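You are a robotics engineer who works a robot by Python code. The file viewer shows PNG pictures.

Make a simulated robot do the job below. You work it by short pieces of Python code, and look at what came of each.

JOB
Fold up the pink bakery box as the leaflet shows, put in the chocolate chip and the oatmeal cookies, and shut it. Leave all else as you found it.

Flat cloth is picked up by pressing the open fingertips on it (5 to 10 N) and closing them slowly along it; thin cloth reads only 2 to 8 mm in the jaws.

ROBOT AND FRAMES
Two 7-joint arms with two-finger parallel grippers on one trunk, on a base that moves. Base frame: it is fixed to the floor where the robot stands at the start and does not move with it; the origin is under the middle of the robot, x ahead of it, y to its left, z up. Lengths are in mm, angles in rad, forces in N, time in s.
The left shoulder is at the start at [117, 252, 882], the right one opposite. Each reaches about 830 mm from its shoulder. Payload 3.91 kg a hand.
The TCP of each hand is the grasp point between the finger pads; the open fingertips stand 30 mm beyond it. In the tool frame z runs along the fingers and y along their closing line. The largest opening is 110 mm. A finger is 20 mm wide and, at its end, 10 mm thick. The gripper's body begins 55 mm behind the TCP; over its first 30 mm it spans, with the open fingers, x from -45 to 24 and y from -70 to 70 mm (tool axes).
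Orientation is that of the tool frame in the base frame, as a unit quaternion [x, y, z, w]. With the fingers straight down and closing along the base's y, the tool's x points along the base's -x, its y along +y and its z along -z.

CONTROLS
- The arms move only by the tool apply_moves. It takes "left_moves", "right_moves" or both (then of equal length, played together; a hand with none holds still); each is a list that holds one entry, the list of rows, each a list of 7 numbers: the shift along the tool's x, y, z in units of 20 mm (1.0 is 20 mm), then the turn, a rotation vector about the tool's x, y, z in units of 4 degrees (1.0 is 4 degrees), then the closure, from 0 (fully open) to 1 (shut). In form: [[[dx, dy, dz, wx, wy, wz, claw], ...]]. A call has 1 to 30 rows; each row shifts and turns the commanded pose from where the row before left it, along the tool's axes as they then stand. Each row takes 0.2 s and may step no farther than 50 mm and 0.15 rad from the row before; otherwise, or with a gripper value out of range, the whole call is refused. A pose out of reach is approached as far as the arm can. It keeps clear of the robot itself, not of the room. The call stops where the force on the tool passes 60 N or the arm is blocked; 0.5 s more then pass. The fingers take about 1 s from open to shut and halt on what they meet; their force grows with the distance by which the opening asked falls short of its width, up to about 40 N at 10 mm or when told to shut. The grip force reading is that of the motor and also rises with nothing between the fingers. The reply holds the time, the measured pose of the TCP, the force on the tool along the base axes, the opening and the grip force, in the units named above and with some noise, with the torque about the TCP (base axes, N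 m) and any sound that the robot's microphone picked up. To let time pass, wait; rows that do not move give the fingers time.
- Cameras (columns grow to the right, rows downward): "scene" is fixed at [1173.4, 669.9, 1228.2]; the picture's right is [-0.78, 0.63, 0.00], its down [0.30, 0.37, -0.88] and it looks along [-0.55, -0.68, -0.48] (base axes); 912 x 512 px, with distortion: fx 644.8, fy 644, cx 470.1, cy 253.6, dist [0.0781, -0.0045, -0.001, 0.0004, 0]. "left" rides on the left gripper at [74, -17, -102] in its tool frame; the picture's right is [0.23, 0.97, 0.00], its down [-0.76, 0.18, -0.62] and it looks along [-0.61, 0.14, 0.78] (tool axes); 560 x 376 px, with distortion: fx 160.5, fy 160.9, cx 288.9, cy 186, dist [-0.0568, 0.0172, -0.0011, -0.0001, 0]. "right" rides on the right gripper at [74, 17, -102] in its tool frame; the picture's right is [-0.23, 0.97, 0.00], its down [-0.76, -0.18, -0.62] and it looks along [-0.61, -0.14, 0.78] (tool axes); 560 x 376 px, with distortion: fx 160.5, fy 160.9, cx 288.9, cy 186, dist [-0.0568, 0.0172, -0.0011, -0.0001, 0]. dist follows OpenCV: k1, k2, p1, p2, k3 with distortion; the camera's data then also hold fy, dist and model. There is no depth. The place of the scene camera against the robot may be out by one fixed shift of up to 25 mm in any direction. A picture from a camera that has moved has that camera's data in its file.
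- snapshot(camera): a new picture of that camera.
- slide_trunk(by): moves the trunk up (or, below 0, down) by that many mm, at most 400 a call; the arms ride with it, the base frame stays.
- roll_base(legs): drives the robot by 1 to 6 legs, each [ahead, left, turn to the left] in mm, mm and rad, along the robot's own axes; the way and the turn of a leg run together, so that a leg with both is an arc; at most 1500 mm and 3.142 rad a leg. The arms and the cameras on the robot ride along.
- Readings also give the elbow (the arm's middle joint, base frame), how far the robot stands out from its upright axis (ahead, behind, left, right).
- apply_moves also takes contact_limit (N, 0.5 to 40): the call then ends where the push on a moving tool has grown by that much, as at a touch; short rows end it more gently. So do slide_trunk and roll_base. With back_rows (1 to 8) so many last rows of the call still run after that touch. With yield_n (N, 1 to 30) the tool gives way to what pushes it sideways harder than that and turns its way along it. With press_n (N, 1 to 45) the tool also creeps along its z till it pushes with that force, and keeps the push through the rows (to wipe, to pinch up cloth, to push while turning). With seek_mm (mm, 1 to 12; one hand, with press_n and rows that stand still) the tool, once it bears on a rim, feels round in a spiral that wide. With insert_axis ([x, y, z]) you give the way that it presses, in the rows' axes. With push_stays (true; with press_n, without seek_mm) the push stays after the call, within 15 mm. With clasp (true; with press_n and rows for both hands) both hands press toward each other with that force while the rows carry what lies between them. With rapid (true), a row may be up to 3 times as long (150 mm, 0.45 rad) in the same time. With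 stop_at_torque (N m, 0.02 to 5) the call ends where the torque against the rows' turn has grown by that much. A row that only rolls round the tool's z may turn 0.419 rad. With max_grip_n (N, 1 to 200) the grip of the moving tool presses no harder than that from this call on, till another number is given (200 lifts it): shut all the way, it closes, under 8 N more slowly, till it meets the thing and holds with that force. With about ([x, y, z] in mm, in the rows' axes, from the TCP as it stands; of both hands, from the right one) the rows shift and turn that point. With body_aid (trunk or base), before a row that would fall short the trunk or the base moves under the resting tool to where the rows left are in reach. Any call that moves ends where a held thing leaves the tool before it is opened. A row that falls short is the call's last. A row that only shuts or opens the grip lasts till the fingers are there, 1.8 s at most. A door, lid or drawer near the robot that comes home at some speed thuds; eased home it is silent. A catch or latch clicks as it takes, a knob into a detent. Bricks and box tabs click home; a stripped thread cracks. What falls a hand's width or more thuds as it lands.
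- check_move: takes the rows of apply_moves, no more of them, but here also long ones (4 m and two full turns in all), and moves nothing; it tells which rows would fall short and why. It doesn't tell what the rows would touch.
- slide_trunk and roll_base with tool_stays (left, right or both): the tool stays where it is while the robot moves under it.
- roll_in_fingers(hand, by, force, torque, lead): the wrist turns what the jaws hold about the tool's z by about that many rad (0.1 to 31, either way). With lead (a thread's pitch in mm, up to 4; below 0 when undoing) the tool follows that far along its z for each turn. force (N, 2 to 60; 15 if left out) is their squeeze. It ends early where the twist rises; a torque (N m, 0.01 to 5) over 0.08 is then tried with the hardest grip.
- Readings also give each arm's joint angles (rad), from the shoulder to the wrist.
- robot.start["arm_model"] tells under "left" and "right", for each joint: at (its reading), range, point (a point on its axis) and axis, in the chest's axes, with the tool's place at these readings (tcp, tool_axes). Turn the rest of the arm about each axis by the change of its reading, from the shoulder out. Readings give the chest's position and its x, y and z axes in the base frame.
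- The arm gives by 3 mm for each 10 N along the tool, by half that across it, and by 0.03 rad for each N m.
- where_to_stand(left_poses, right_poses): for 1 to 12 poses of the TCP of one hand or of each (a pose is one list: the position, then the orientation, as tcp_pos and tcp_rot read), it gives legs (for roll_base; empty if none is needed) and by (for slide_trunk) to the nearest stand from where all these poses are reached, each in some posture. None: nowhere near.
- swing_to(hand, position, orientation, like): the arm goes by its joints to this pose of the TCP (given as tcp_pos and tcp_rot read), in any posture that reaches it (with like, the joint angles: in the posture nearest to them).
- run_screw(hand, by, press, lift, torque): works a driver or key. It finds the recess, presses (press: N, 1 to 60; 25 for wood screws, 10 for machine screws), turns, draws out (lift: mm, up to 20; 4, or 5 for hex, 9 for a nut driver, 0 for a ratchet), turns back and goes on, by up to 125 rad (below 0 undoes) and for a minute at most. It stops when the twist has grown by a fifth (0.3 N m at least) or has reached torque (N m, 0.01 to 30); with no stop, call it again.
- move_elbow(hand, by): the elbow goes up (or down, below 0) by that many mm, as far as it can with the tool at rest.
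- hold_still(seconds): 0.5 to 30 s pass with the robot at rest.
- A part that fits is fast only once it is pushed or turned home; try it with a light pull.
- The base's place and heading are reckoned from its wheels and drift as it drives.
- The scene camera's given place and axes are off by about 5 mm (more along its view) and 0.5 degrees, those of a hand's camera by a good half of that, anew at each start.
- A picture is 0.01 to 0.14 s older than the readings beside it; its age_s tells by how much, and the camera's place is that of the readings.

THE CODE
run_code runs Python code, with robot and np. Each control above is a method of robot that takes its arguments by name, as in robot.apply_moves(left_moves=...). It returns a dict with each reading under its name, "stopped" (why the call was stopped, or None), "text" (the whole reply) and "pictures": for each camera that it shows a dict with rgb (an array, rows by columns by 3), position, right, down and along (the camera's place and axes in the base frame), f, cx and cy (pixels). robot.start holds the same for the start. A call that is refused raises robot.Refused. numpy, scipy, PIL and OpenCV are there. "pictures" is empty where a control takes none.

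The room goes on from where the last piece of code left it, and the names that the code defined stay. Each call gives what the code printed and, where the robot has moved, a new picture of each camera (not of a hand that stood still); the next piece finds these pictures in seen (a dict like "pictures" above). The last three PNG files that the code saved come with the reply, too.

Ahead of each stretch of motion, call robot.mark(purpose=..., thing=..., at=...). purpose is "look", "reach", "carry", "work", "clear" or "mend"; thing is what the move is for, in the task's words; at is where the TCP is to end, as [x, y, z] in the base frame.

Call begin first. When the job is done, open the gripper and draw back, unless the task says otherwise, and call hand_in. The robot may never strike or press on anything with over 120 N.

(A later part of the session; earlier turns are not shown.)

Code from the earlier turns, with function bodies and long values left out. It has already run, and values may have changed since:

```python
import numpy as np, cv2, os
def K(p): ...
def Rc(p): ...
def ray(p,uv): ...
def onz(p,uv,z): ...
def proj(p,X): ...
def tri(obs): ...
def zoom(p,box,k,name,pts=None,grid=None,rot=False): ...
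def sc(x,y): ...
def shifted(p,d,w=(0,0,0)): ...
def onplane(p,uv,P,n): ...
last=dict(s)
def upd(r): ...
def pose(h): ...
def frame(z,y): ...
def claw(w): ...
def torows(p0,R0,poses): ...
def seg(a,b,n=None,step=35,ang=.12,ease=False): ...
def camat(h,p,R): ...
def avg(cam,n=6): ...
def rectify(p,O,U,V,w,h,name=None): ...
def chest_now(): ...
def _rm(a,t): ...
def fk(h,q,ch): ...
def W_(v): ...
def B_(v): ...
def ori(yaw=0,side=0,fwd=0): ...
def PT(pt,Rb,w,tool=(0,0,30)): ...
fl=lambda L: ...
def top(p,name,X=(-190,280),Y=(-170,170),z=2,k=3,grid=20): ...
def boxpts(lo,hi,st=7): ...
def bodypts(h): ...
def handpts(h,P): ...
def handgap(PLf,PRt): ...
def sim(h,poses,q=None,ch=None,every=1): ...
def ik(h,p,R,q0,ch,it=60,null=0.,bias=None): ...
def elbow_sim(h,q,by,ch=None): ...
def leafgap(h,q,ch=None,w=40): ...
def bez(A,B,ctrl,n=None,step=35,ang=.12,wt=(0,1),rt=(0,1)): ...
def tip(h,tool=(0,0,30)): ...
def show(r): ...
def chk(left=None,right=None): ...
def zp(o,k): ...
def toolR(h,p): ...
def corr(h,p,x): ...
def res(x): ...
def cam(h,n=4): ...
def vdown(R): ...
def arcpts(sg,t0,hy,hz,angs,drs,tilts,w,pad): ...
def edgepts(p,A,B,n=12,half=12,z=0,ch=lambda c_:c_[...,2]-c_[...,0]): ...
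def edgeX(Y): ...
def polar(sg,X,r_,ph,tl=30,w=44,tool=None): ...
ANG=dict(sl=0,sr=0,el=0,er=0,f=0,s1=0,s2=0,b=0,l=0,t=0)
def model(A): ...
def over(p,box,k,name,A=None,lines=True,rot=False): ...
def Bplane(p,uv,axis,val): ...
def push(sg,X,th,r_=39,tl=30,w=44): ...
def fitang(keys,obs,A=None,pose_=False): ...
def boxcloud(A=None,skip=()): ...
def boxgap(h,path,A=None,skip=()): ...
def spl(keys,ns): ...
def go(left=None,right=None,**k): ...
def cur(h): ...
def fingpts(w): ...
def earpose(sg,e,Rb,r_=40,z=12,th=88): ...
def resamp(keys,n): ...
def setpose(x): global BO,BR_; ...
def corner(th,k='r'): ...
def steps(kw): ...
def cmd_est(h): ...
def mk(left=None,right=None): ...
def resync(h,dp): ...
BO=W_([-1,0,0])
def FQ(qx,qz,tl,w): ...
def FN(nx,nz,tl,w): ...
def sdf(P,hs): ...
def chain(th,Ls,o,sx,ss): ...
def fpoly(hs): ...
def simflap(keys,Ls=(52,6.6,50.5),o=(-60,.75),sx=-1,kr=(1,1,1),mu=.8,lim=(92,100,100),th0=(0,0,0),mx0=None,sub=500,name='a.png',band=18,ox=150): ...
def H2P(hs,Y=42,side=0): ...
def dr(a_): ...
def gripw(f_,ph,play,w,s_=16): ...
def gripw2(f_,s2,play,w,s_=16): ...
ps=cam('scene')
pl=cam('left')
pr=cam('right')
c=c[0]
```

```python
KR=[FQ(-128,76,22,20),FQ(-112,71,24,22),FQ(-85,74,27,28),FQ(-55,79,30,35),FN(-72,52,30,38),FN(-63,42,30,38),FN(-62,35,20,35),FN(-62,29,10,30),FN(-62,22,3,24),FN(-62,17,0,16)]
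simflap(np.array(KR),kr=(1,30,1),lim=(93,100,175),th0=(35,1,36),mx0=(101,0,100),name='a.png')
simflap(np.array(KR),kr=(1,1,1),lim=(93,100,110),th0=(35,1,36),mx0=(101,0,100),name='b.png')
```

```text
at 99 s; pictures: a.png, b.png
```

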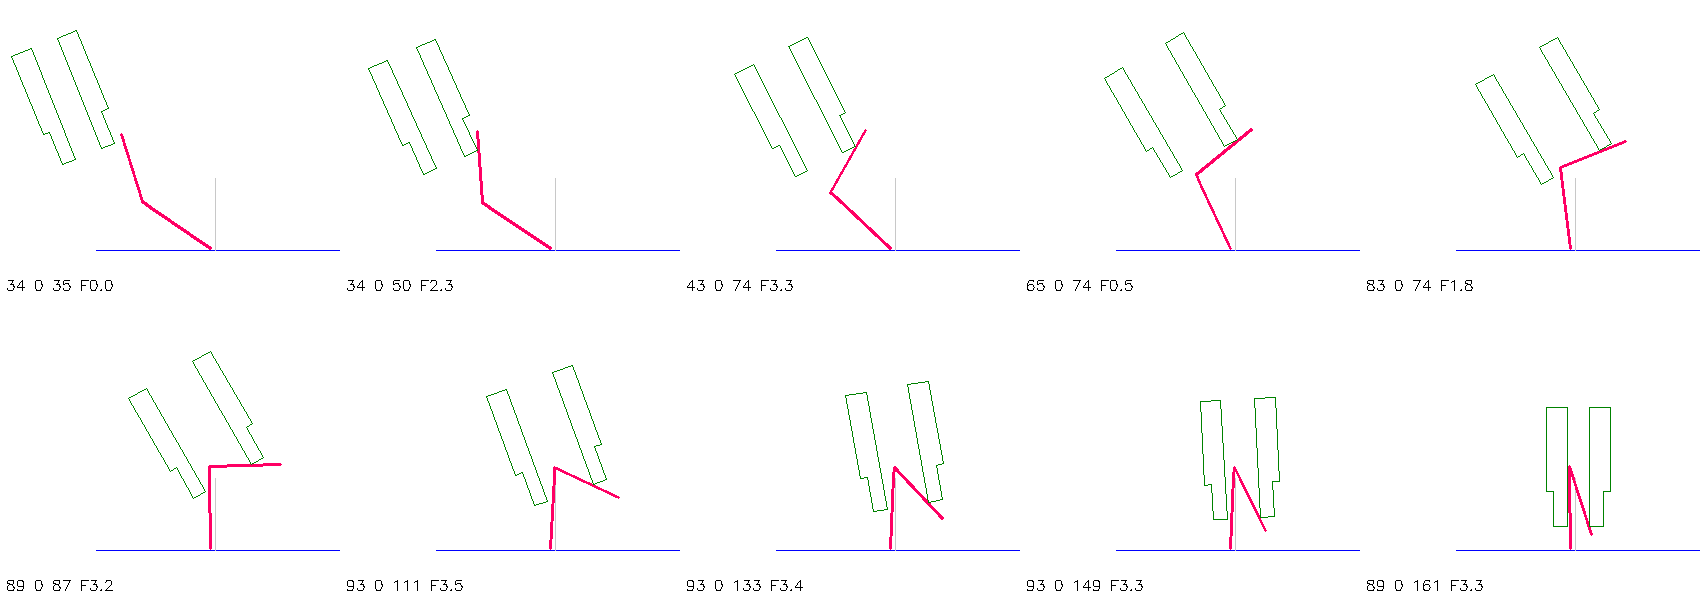

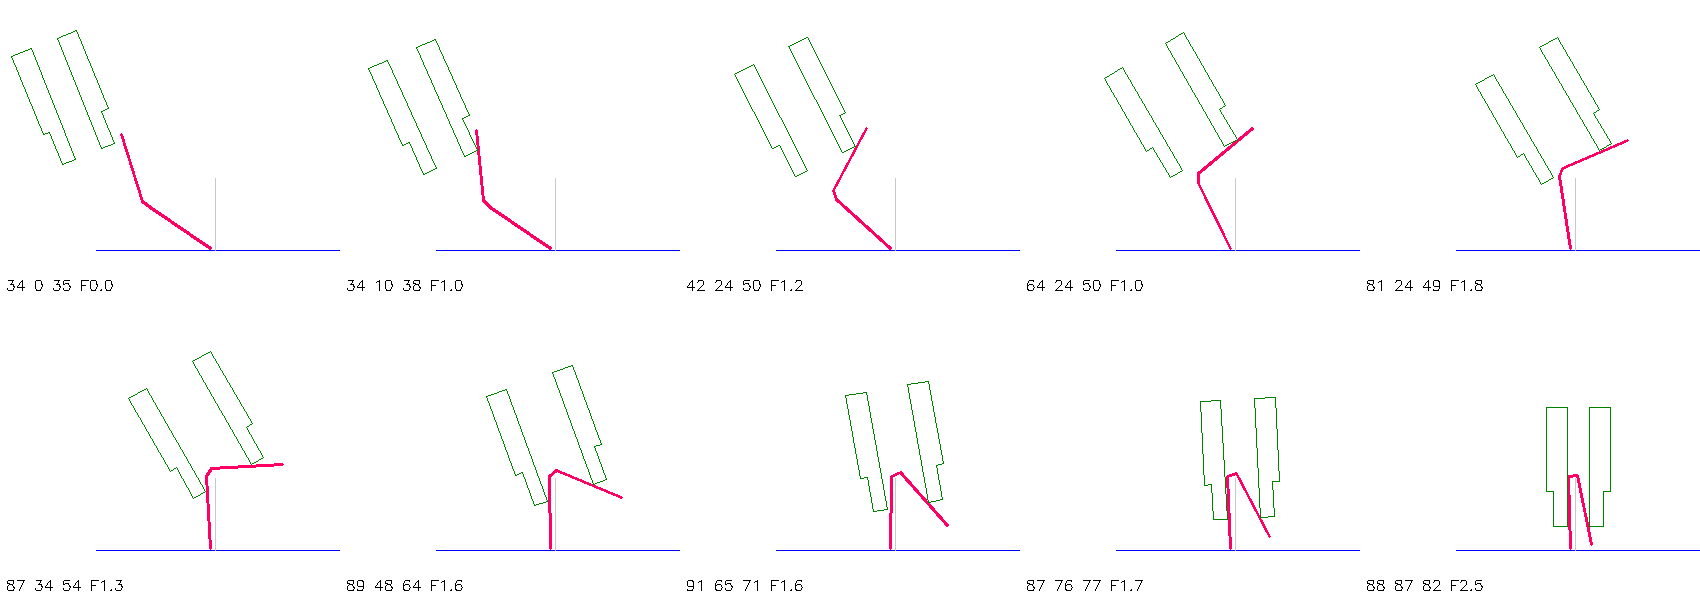

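```python
setpose([-1.3,1.2,.3]);print(BO,tip('left'),tip('right'))
def HP(hs,Y,side,yaw=-90): return PT([hs[0],Y,hs[1]],ori(yaw,side,hs[2]),hs[3])
ks=[cur('left'),HP(FQ(-86,100,25,42),62,-11,-103),HP(FQ(-122,97,21,26),56,-13,-95),HP(FQ(-130,76,20,18),52,-13,-90),HP(FQ(-112,62,22,20),48,-10),HP(FQ(-85,69,27,28),45,-4),HP(FQ(-55,77,30,35),43,1),HP(FN(-72,51,30,38),42,3)]
ns=[2,3,2,2,3,3,3]
P1=spl(ks,ns)
print(boxgap('left',resamp([cur('left')]+P1[:8],24)))
print([int(handgap(p,cur('right'))) for p in P1])
q=sim('left',P1)
chk(left=P1)
P2=spl([P1[-1]]+[HP(k,42,3) for k in KR[5:]],[3,3,3,3,3]);print([int(handgap(p,cur('right'))) for p in P2]);sim('left',P2,q,every=3)
```

```text
[702.83 240.3  779.48] [-99.03  66.02  61.55] [ 13.56 -90.26  12.72]
[2, 2, 3, 5, 6, 8, 12, 15, 18, 15, 12, 10, 10, 11, 11, 11, 8, 6, 5, 6, 8, 8, 7, 4]
[61, 56, 54, 57, 60, 60, 60, 57, 56, 57, 60, 63, 61, 59, 56, 54, 51, 47]
  left 0 [ 2.34  0.3  -1.87  2.39  1.21 -1.6   0.33] 0.0 elbow [ 575.  536. 1149.] leaf [549. 360. 308.]
  left 1 [ 2.36  0.26 -1.84  2.35  1.32 -1.64  0.34] 0.0 elbow [ 578.  521. 1155.] leaf [535. 349. 303.]
  left 2 [ 2.35  0.24 -1.82  2.34  1.37 -1.66  0.38] 0.0 elbow [ 580.  514. 1155.] leaf [528. 346. 303.]
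  left 3 [ 2.34  0.22 -1.8   2.35  1.41 -1.67  0.46] 0.0 elbow [ 582.  508. 1153.] leaf [521. 345. 307.]
  left 4 [ 2.34  0.2  -1.79  2.35  1.43 -1.68  0.52] 0.0 elbow [ 583.  504. 1152.] leaf [516. 345. 310.]
  left 5 [ 2.32  0.19 -1.8   2.34  1.42 -1.68  0.58] 0.0 elbow [ 585.  500. 1145.] leaf [511. 341. 310.]
  left 6 [ 2.3   0.18 -1.82  2.34  1.39 -1.67  0.62] 0.0 elbow [ 587.  497. 1137.] leaf [506. 337. 308.]
  left 7 [ 2.28  0.19 -1.85  2.33  1.34 -1.65  0.62] 0.0 elbow [ 588.  499. 1131.] leaf [507. 334. 304.]
  left 8 [ 2.27  0.21 -1.87  2.33  1.28 -1.62  0.6 ] 0.0 elbow [ 587.  506. 1128.] leaf [514. 335. 301.]
  left 9 [ 2.28  0.23 -1.88  2.34  1.23 -1.61  0.59] 0.0 elbow [ 585.  513. 1128.] leaf [520. 339. 301.]
  left 10 [ 2.28  0.25 -1.89  2.35  1.17 -1.59  0.59] 0.0 elbow [ 583.  521. 1129.] leaf [528. 344. 302.]
  left 11 [ 2.28  0.28 -1.89  2.36  1.12 -1.57  0.58] 0.0 elbow [ 581.  529. 1129.] leaf [537. 349. 302.]
  left 12 [ 2.28  0.3  -1.9   2.37  1.07 -1.54  0.56] 0.0 elbow [ 578.  537. 1130.] leaf [546. 353. 303.]
  left 13 [ 2.29  0.33 -1.91  2.37  1.03 -1.51  0.54] 0.0 elbow [ 575.  546. 1130.] leaf [555. 357. 303.]
  left 14 [ 2.29  0.36 -1.91  2.36  1.01 -1.48  0.51] 0.0 elbow [ 572.  554. 1130.] leaf [563. 358. 302.]
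  left 15 [ 2.29  0.37 -1.91  2.34  1.   -1.45  0.48] 0.0 elbow [ 569.  560. 1129.] leaf [569. 358. 301.]
  left 16 [ 2.28  0.39 -1.91  2.33  0.99 -1.43  0.46] 0.0 elbow [ 568.  564. 1128.] leaf [573. 358. 299.]
  left 17 [ 2.28  0.4  -1.92  2.31  0.98 -1.41  0.43] 0.0 elbow [ 567.  567. 1127.] leaf [575. 356. 298.]
every row is in reach
[44, 41, 39, 36, 33, 32, 32, 32, 33, 33, 31, 29, 27, 25, 25]
  left 0 [ 2.28  0.4  -1.92  2.29  0.97 -1.4   0.43] 0.0 elbow [ 567.  568. 1125.] leaf [575. 354. 297.]
  left 3 [ 2.26  0.41 -1.93  2.25  0.99 -1.36  0.39] 0.0 elbow [ 566.  570. 1120.] leaf [577. 349. 294.]
  left 6 [ 2.25  0.43 -1.89  2.13  1.23 -1.28  0.2 ] 0.0 elbow [ 564.  577. 1116.] leaf [582. 339. 290.]
  left 9 [ 2.22  0.43 -1.87  2.02  1.42 -1.25  0.05] 0.0 elbow [ 564.  577. 1108.] leaf [581. 330. 288.]
  left 12 [ 2.19  0.43 -1.86  1.96  1.52 -1.26 -0.04] 0.0 elbow [ 565.  576. 1100.] leaf [579. 325. 287.]
  left 14 [ 2.18  0.43 -1.85  1.94  1.54 -1.26 -0.06] 0.0 elbow [ 566.  576. 1096.] leaf [578. 324. 287.]
at 99 s; pictures: scene
```

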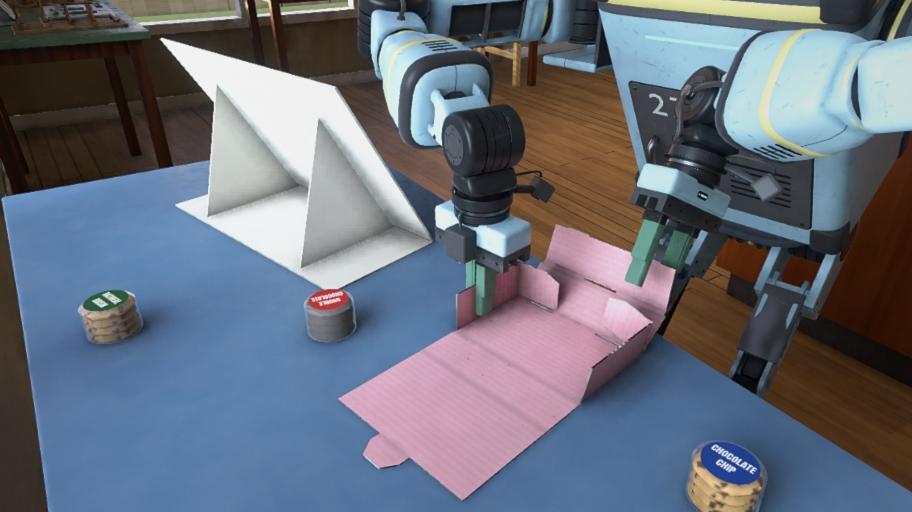

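```python
ks[1]=HP(FQ(-91,100,25,42),62,-11,-103)
P1=spl(ks,ns)[:15]
print(boxgap('left',resamp([cur('left')]+P1[:8],16)))
robot.mark(purpose='work',thing='front wall of the pink bakery box',at=[float(v) for v in P1[-1][0]])
r=go(left=P1)
def look(k=4,c3=(-30,0,30),hw=(130,95)):
    global ps,pl,pr
    ps=cam('scene'); pl=cam('left'); pr=cam('right');c=proj(ps,W_(c3))[0]
    zoom(ps,(int(c[0]-hw[0]),int(c[1]-hw[1]),int(c[0]+hw[0]),int(c[1]+hw[1])),k,'a.png',grid=20)
    zoom(pl,(180,40,440,240),4,'b.png',grid=20);zoom(pr,(200,0,560,230),3,'c.png',grid=20)
look()
```

```text
[4, 6, 9, 13, 18, 15, 11, 10, 10, 11, 9, 6, 5, 8, 7, 4]
clock: 103.0 | left_force: [-0.7, -0.6, -0.3] | left_gripper_width: 34.8 | left_grasp_force: 0.1 | right_force: [0.4, 0.4, -0.7] | right_gripper_width: 1.1 | right_grasp_force: 39.9 | left joints allow a turn about the tool's z of: [4.014, -2.793]
   tips L [-77.43  42.88  63.39] R [ 14.36 -90.28  11.12]
   err left [ 1.3  -0.3   0.09] [ 0.06 -0.17  0.57]
at 103 s; pictures: scene, left, a.png, b.png, c.png
```

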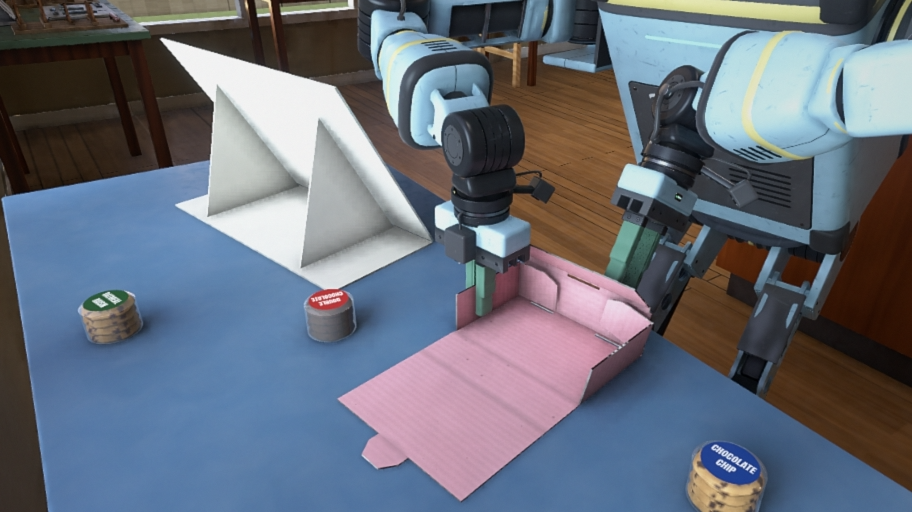

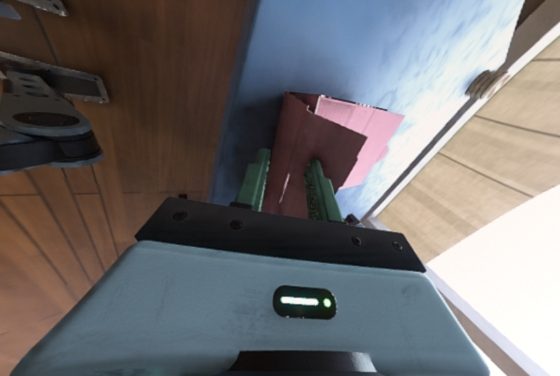

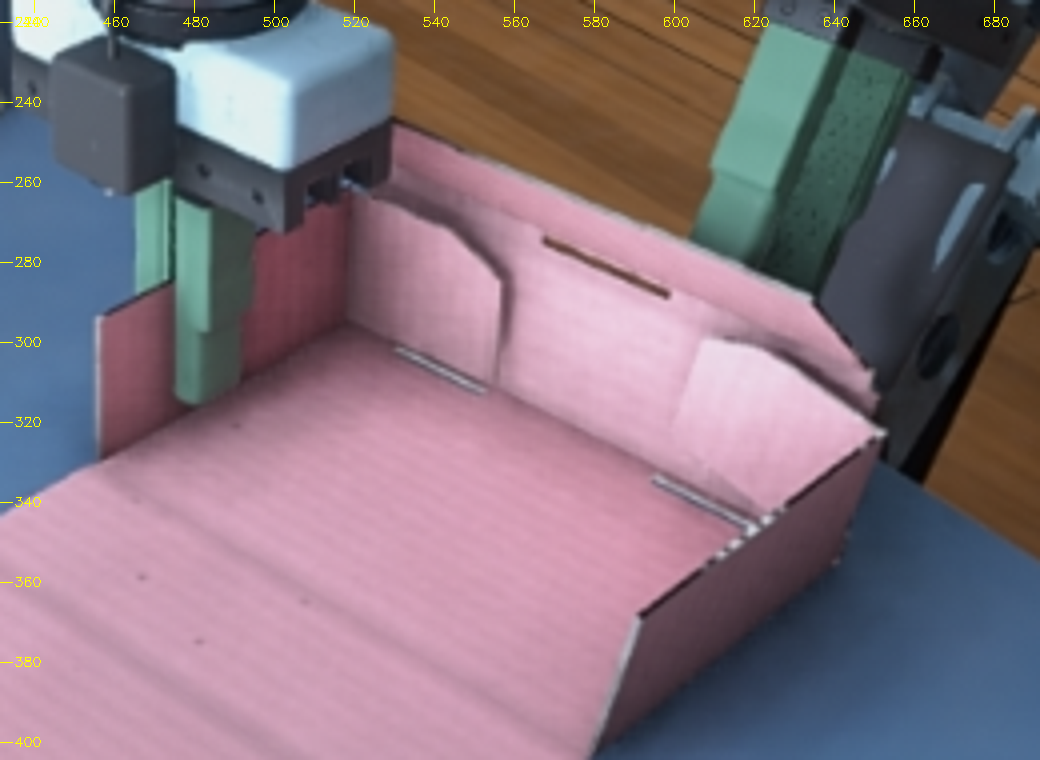

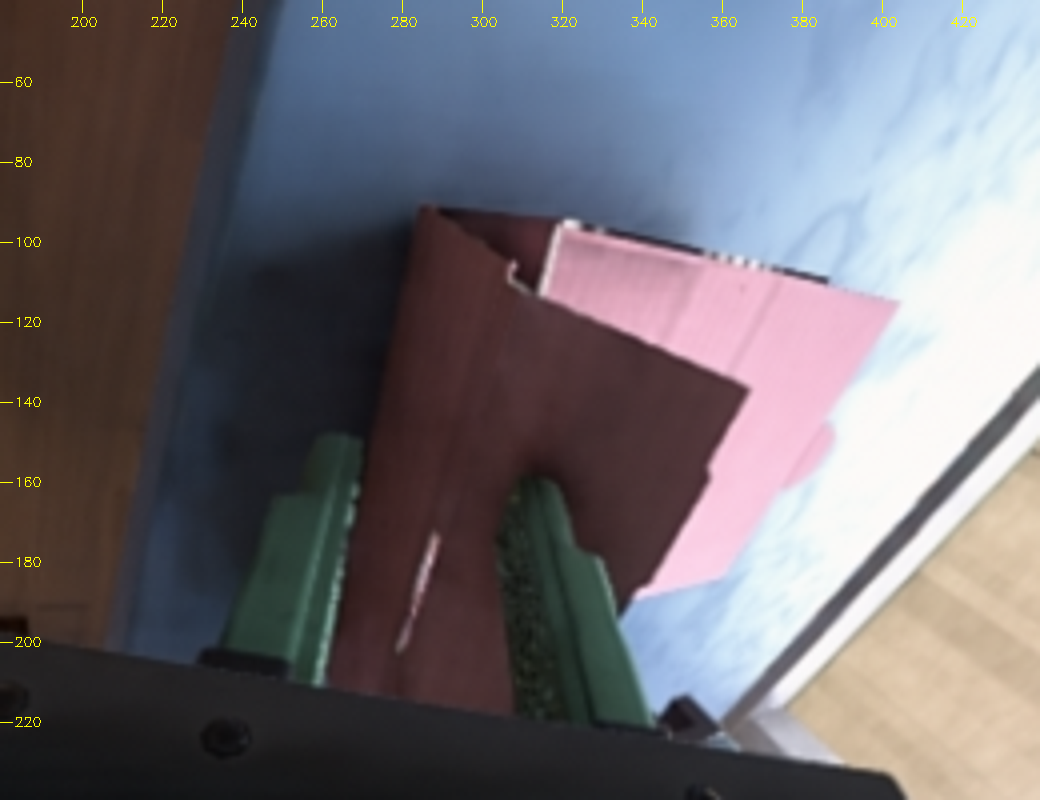

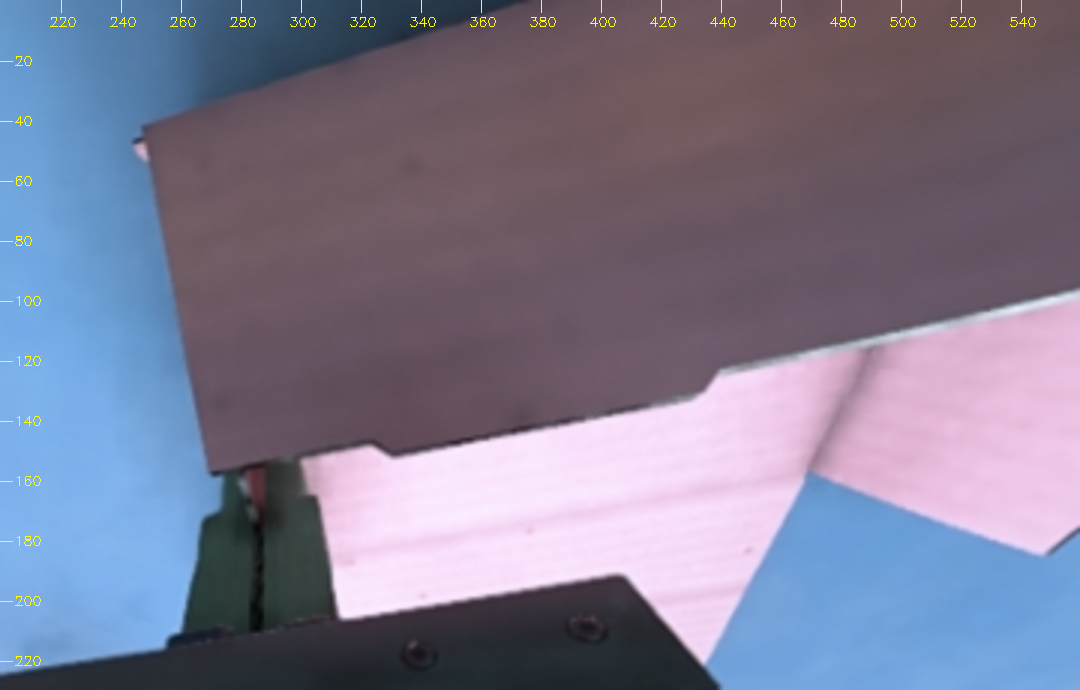

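```python
obs=[(pl,'f',1,(307.5,105)),(pl,'s2',1,(366.5,137)),(pr,'s2',2,(270,157)),(pr,'s2',3,(247.3,41.5)),(pr,'f',2,(244,47.3)),(ps,'s2',1,(634,289)),(pl,'sl',3,(320,95)),(pl,'sl',2,(386.5,109.5)),(ps,'sl',3,(652,323)),(ps,'sl',2,(591,368)),(ps,'sr',2,(456.5,293.5)),(pl,'f',0,(285.5,91)),(pr,'l',1,(548,184.5)),(pl,'l',1,(404,115))]
x=fitang(['f','s1','s2','sl','sr'],obs,pose_=True)
ANG.update(zip(['f','s1','s2','sl','sr'],x))
over(pl,(180,40,440,240),4,'b.png');over(pr,(200,0,560,230),3,'c.png');over(ps,(430,215,690,405),4,'a.png')
```

```text
{'f': np.float64(75.3), 's1': np.float64(-2.8), 's2': np.float64(58.4), 'sl': np.float64(91.4), 'sr': np.float64(77.8), 'dx': np.float64(-4.4), 'dy': np.float64(11.0), 'dyaw': np.float64(8.6)} [-23.9  -0.1 -17.2  -4.5  16.   -3.8   1.5   7.1   5.   10.   15.9  -7.5 -17.5  11.5  -2.1  -7.1   1.6 -12.3  18.   -6.   -1.3   7.8 -13.8  -3.1
 -90.6  48.3  12.7 -25.7]
at 103 s; pictures: b.png, c.png, a.png
```

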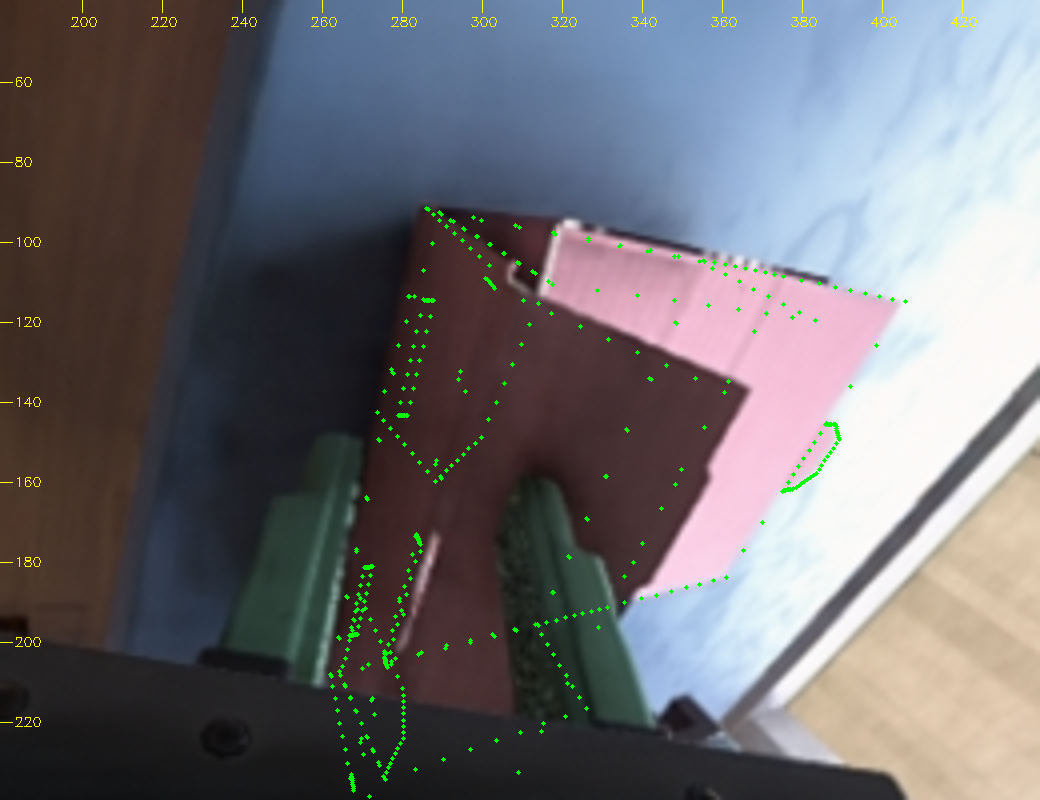

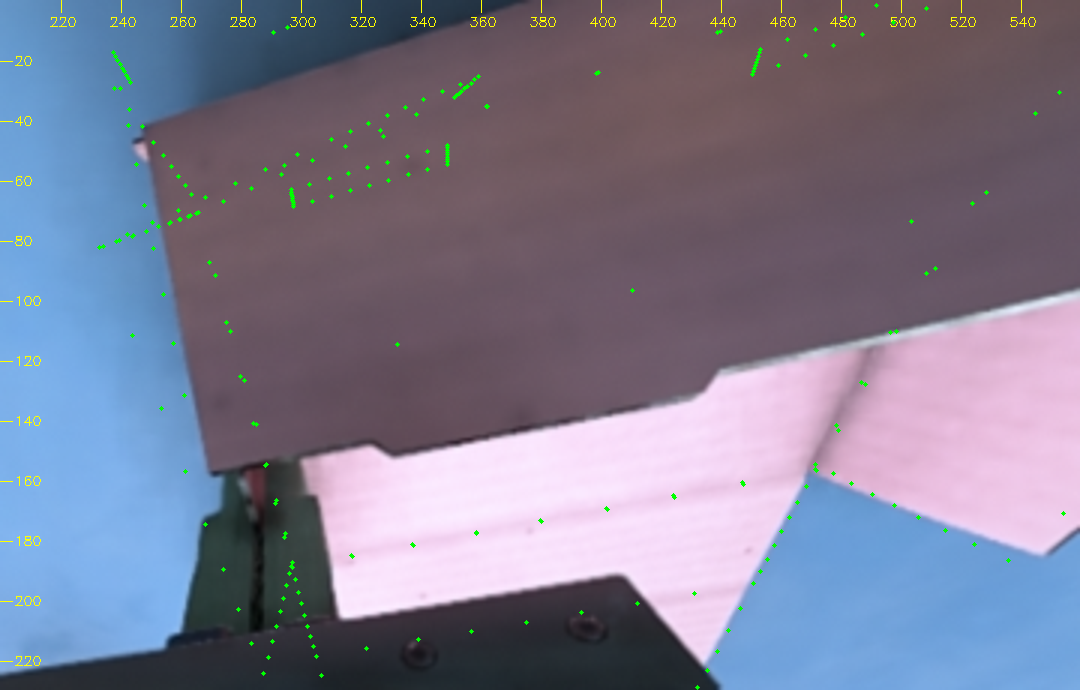

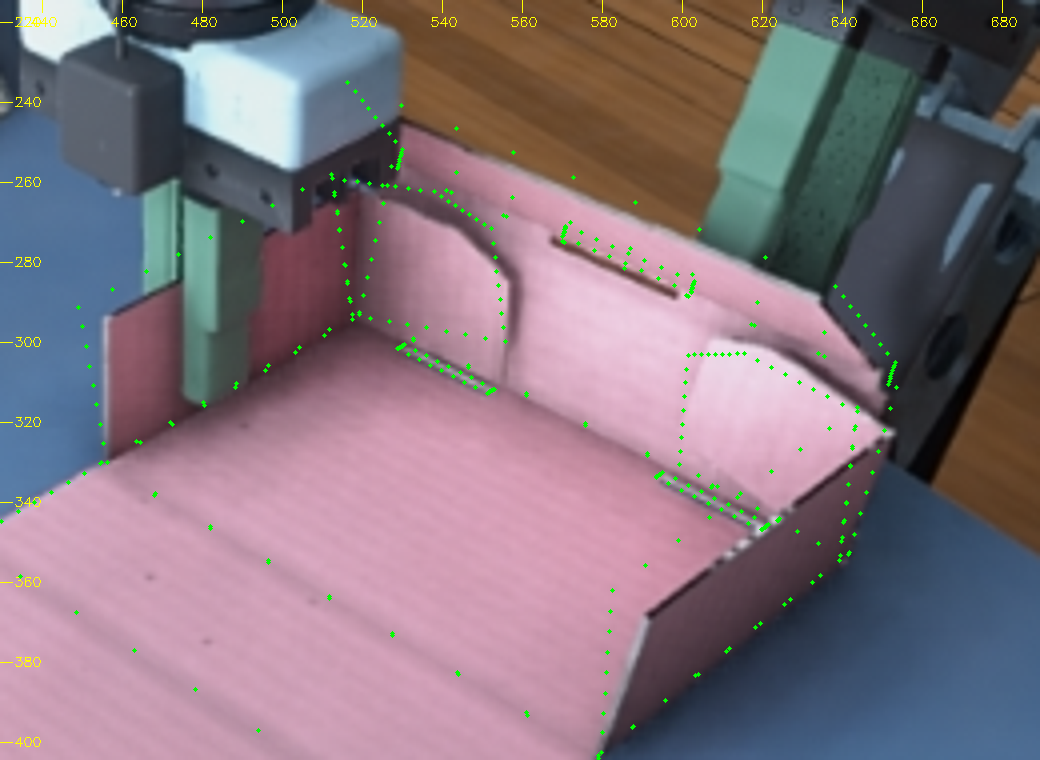

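```python
obs[12]=(pr,'sl',2,(548,184.5));ANG.update(sl=80,sr=90.5)
x=fitang(['f','s1','s2','sl','sr'],obs,pose_=True)
ANG.update(zip(['f','s1','s2','sl','sr'],x))
over(pl,(180,40,440,240),4,'b.png');over(pr,(200,0,560,230),3,'c.png');over(ps,(430,215,690,405),4,'a.png')
```

```text
{'f': np.float64(82.1), 's1': np.float64(3.3), 's2': np.float64(47.2), 'sl': np.float64(80.1), 'sr': np.float64(91.2), 'dx': np.float64(0.6), 'dy': np.float64(0.1), 'dyaw': np.float64(-0.4)} [ 2.3  1.6  2.   0.6  0.5 -0.3 -1.7  0.  -0.  -1.  -0.4  0.2  2.4  2.6  1.5  2.2 -0.2 -1.7 -1.1 -0.3 -0.4  0.7  1.8  0.2  3.7  0.   1.6  0.7]
at 103 s; pictures: b.png, c.png, a.png
```

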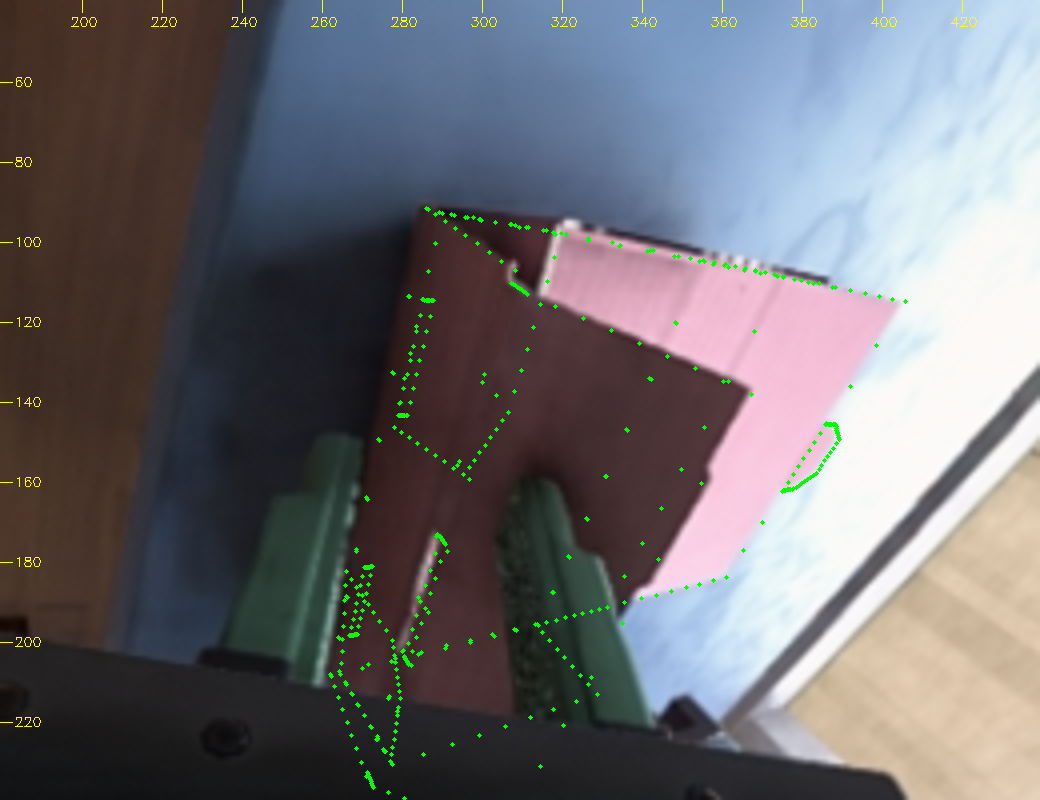

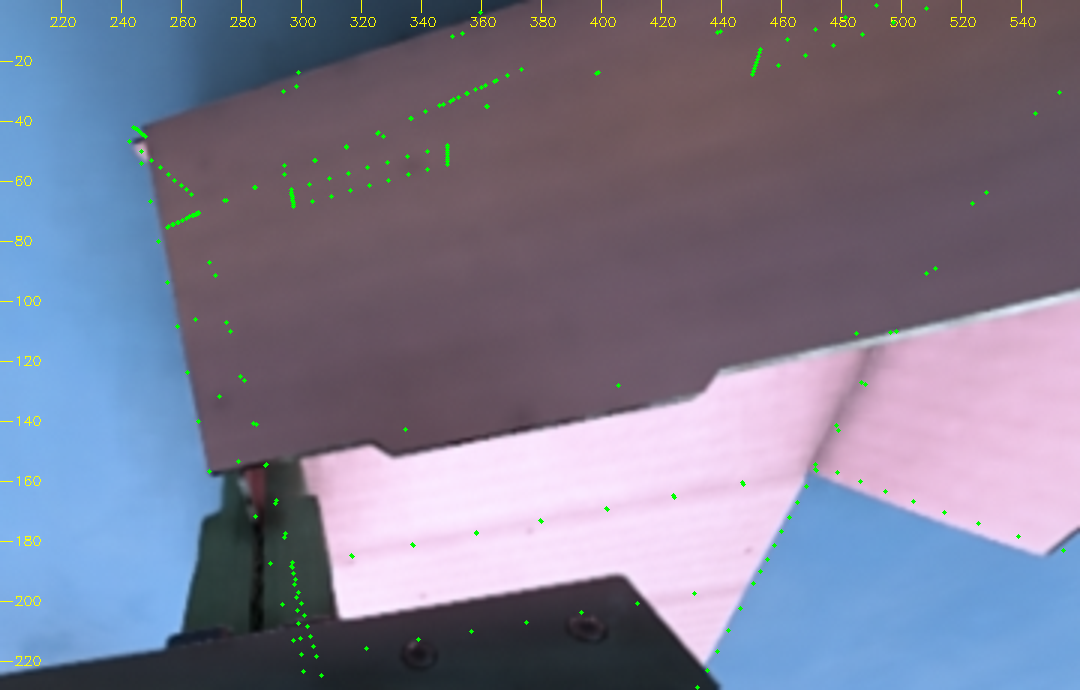

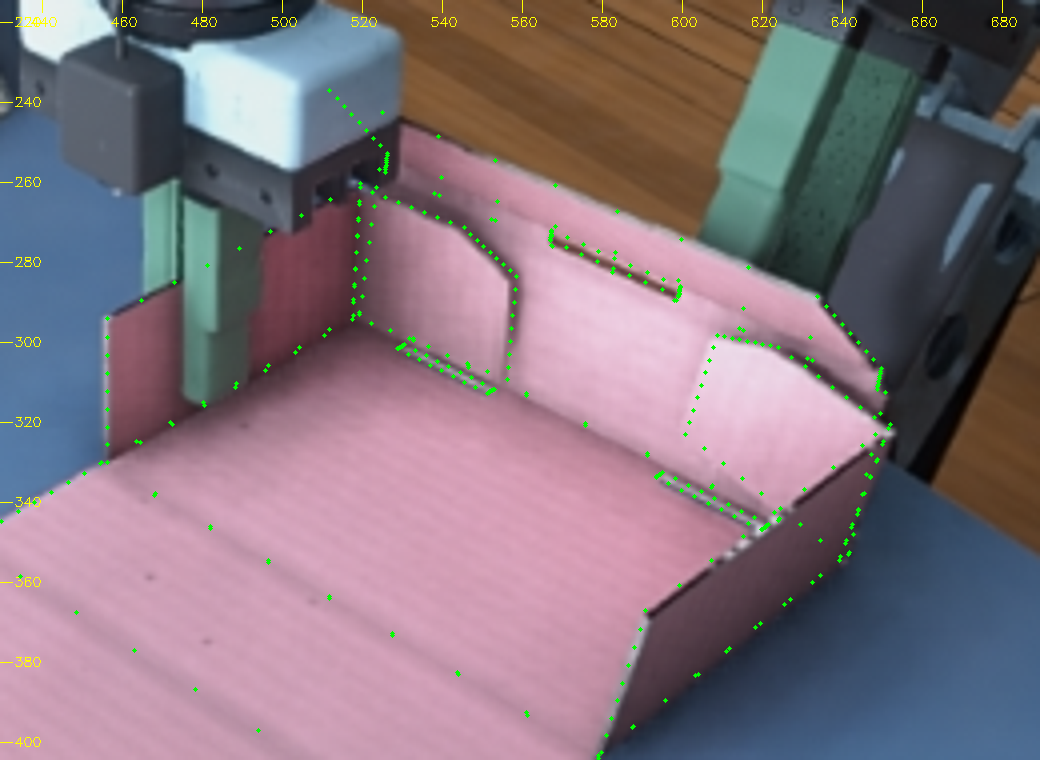

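```python
P2=spl([cur('left'),HP(FN(-73,51,30,38),42,3),HP(FN(-64,42,30,38),42,3),HP(FN(-62.5,35,20,35),42,2)],[3,3,3])
print([int(handgap(p,cur('right'))) for p in P2])
robot.mark(purpose='work',thing='inner front wall of the pink bakery box',at=[float(v) for v in P2[-1][0]])
r=go(left=P2);look()
```

```text
[54, 51, 48, 45, 42, 39, 36, 33, 31]
clock: 105.3 | left_force: [-2.2, 1.1, 9.6] | left_gripper_width: 34.8 | left_grasp_force: 0.1 | right_force: [3.4, -0.9, 0.2] | right_gripper_width: 1.2 | right_grasp_force: 39.6 | left joints allow a turn about the tool's z of: [3.491, -3.142]
   tips L [-46.05  42.05  45.43] R [ 14.43 -90.59  10.92]
   err left [-0.23 -0.09  4.36] [ 0.21 -0.48  0.24]
at 106 s; pictures: scene, left, a.png, b.png, c.png
```

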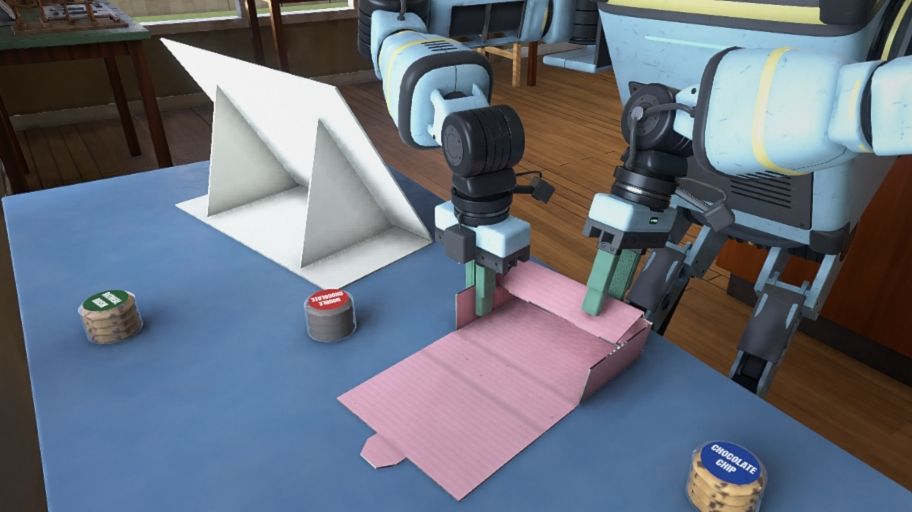

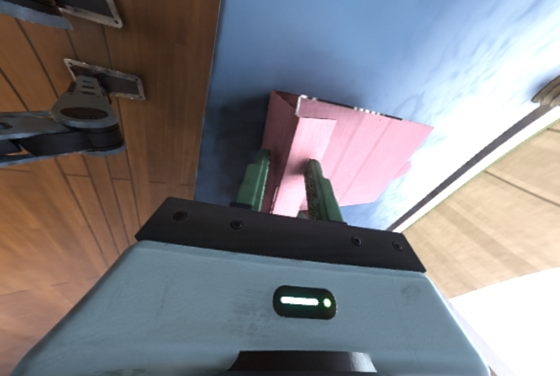

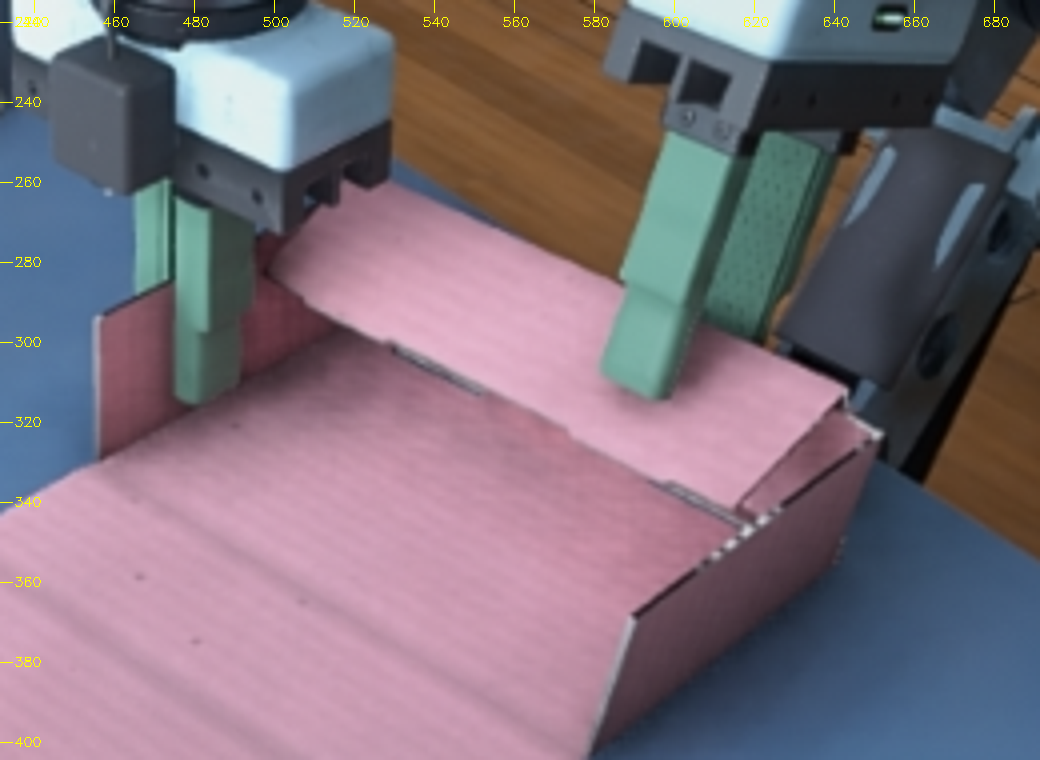

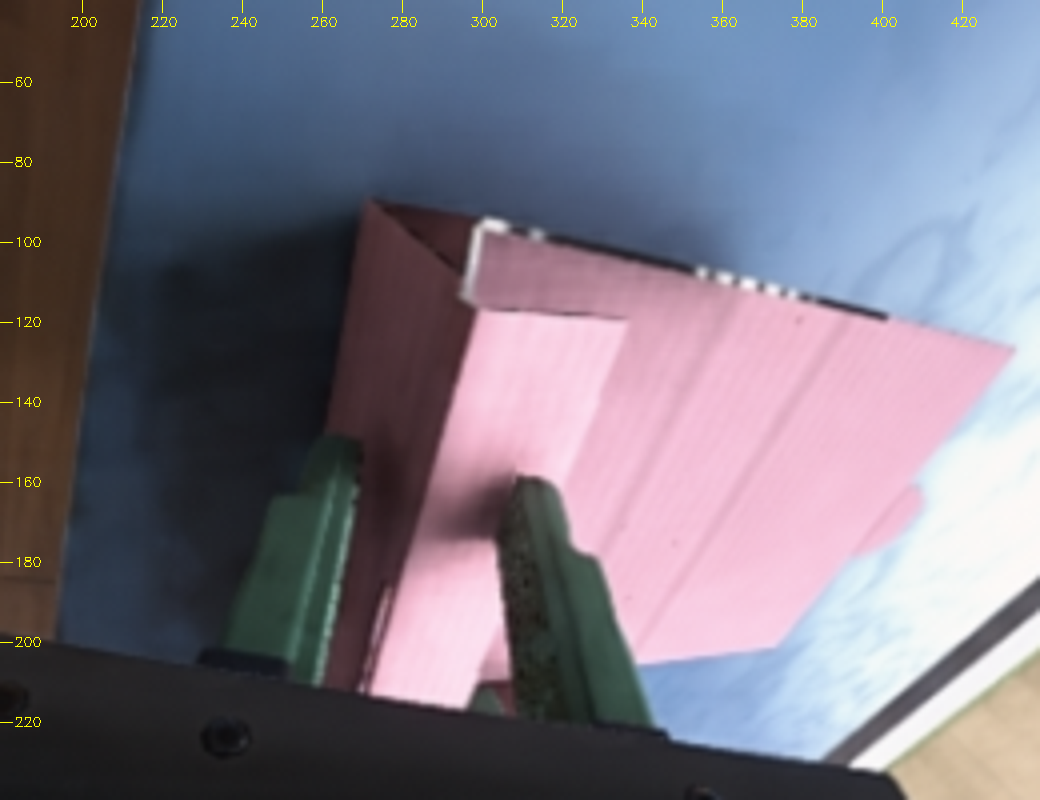

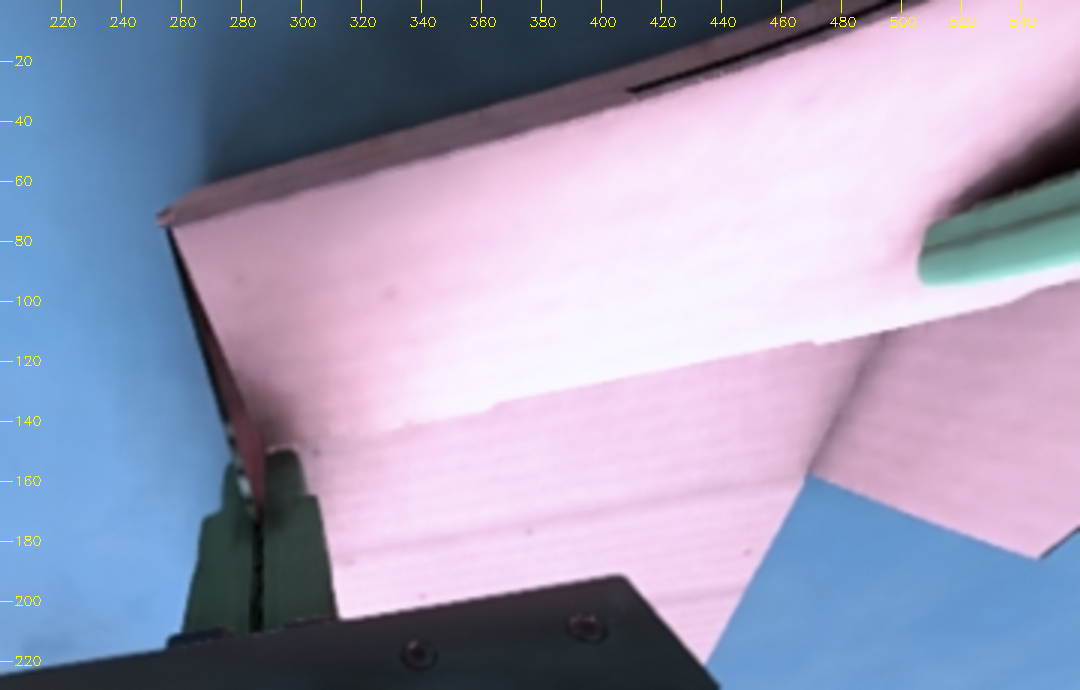

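```python
obs=[(pl,'s2',0,(298.5,116.5)),(pl,'s2',1,(336,119)),(pr,'s2',2,(290.5,149)),(pr,'s2',3,(257.5,74.5)),(pr,'f',2,(252,71)),(ps,'s2',1,(615,341.5)),(ps,'s2',0,(642.5,312.5)),(ps,'s2',2,(498.5,282.5)),(pl,'sl',3,(300.5,94.5)),(pl,'sl',2,(401,118.5)),(ps,'sl',3,(651,323)),(ps,'sl',2,(589.5,368.5)),(ps,'sr',2,(456,293.5)),(pl,'f',0,(272,89.5)),(pr,'sl',2,(546.5,185)),(pl,'l',1,(433,126.5))]
x=fitang(['f','s1','s2','sl','sr'],obs,pose_=True)
ANG.update(zip(['f','s1','s2','sl','sr'],x));ANG.update(el=88,er=88);setpose(x)
over(pl,(250,70,360,170),9,'b.png');zoom(pr,(235,50,335,170),8,'c.png',grid=10);zoom(ps,(590,290,670,370),11,'a.png',grid=10)
print(last['left_ft_torque'],last['right_ft_torque'],tip('left'))
```

```text
{'f': np.float64(91.8), 's1': np.float64(15.7), 's2': np.float64(94.6), 'sl': np.float64(80.4), 'sr': np.float64(89.9), 'dx': np.float64(0.4), 'dy': np.float64(0.6), 'dyaw': np.float64(-0.7)} [ 2.3  0.3  1.1  1.6 -2.1 -1.  -0.9  0.4  0.3 -0.5  0.6  0.2  2.1 -0.9  0.2  0.4  1.   2.1  1.7  1.8  1.1 -1.4  0.2 -0.7 -0.1  0.1  0.9 -0.1  2.7
  0.   1.7  0.9]
[0.17, -0.21, 0.03] [0.02, -0.05, -0.17] [-47.    40.88  45.43]
at 106 s; pictures: b.png, c.png, a.png
```

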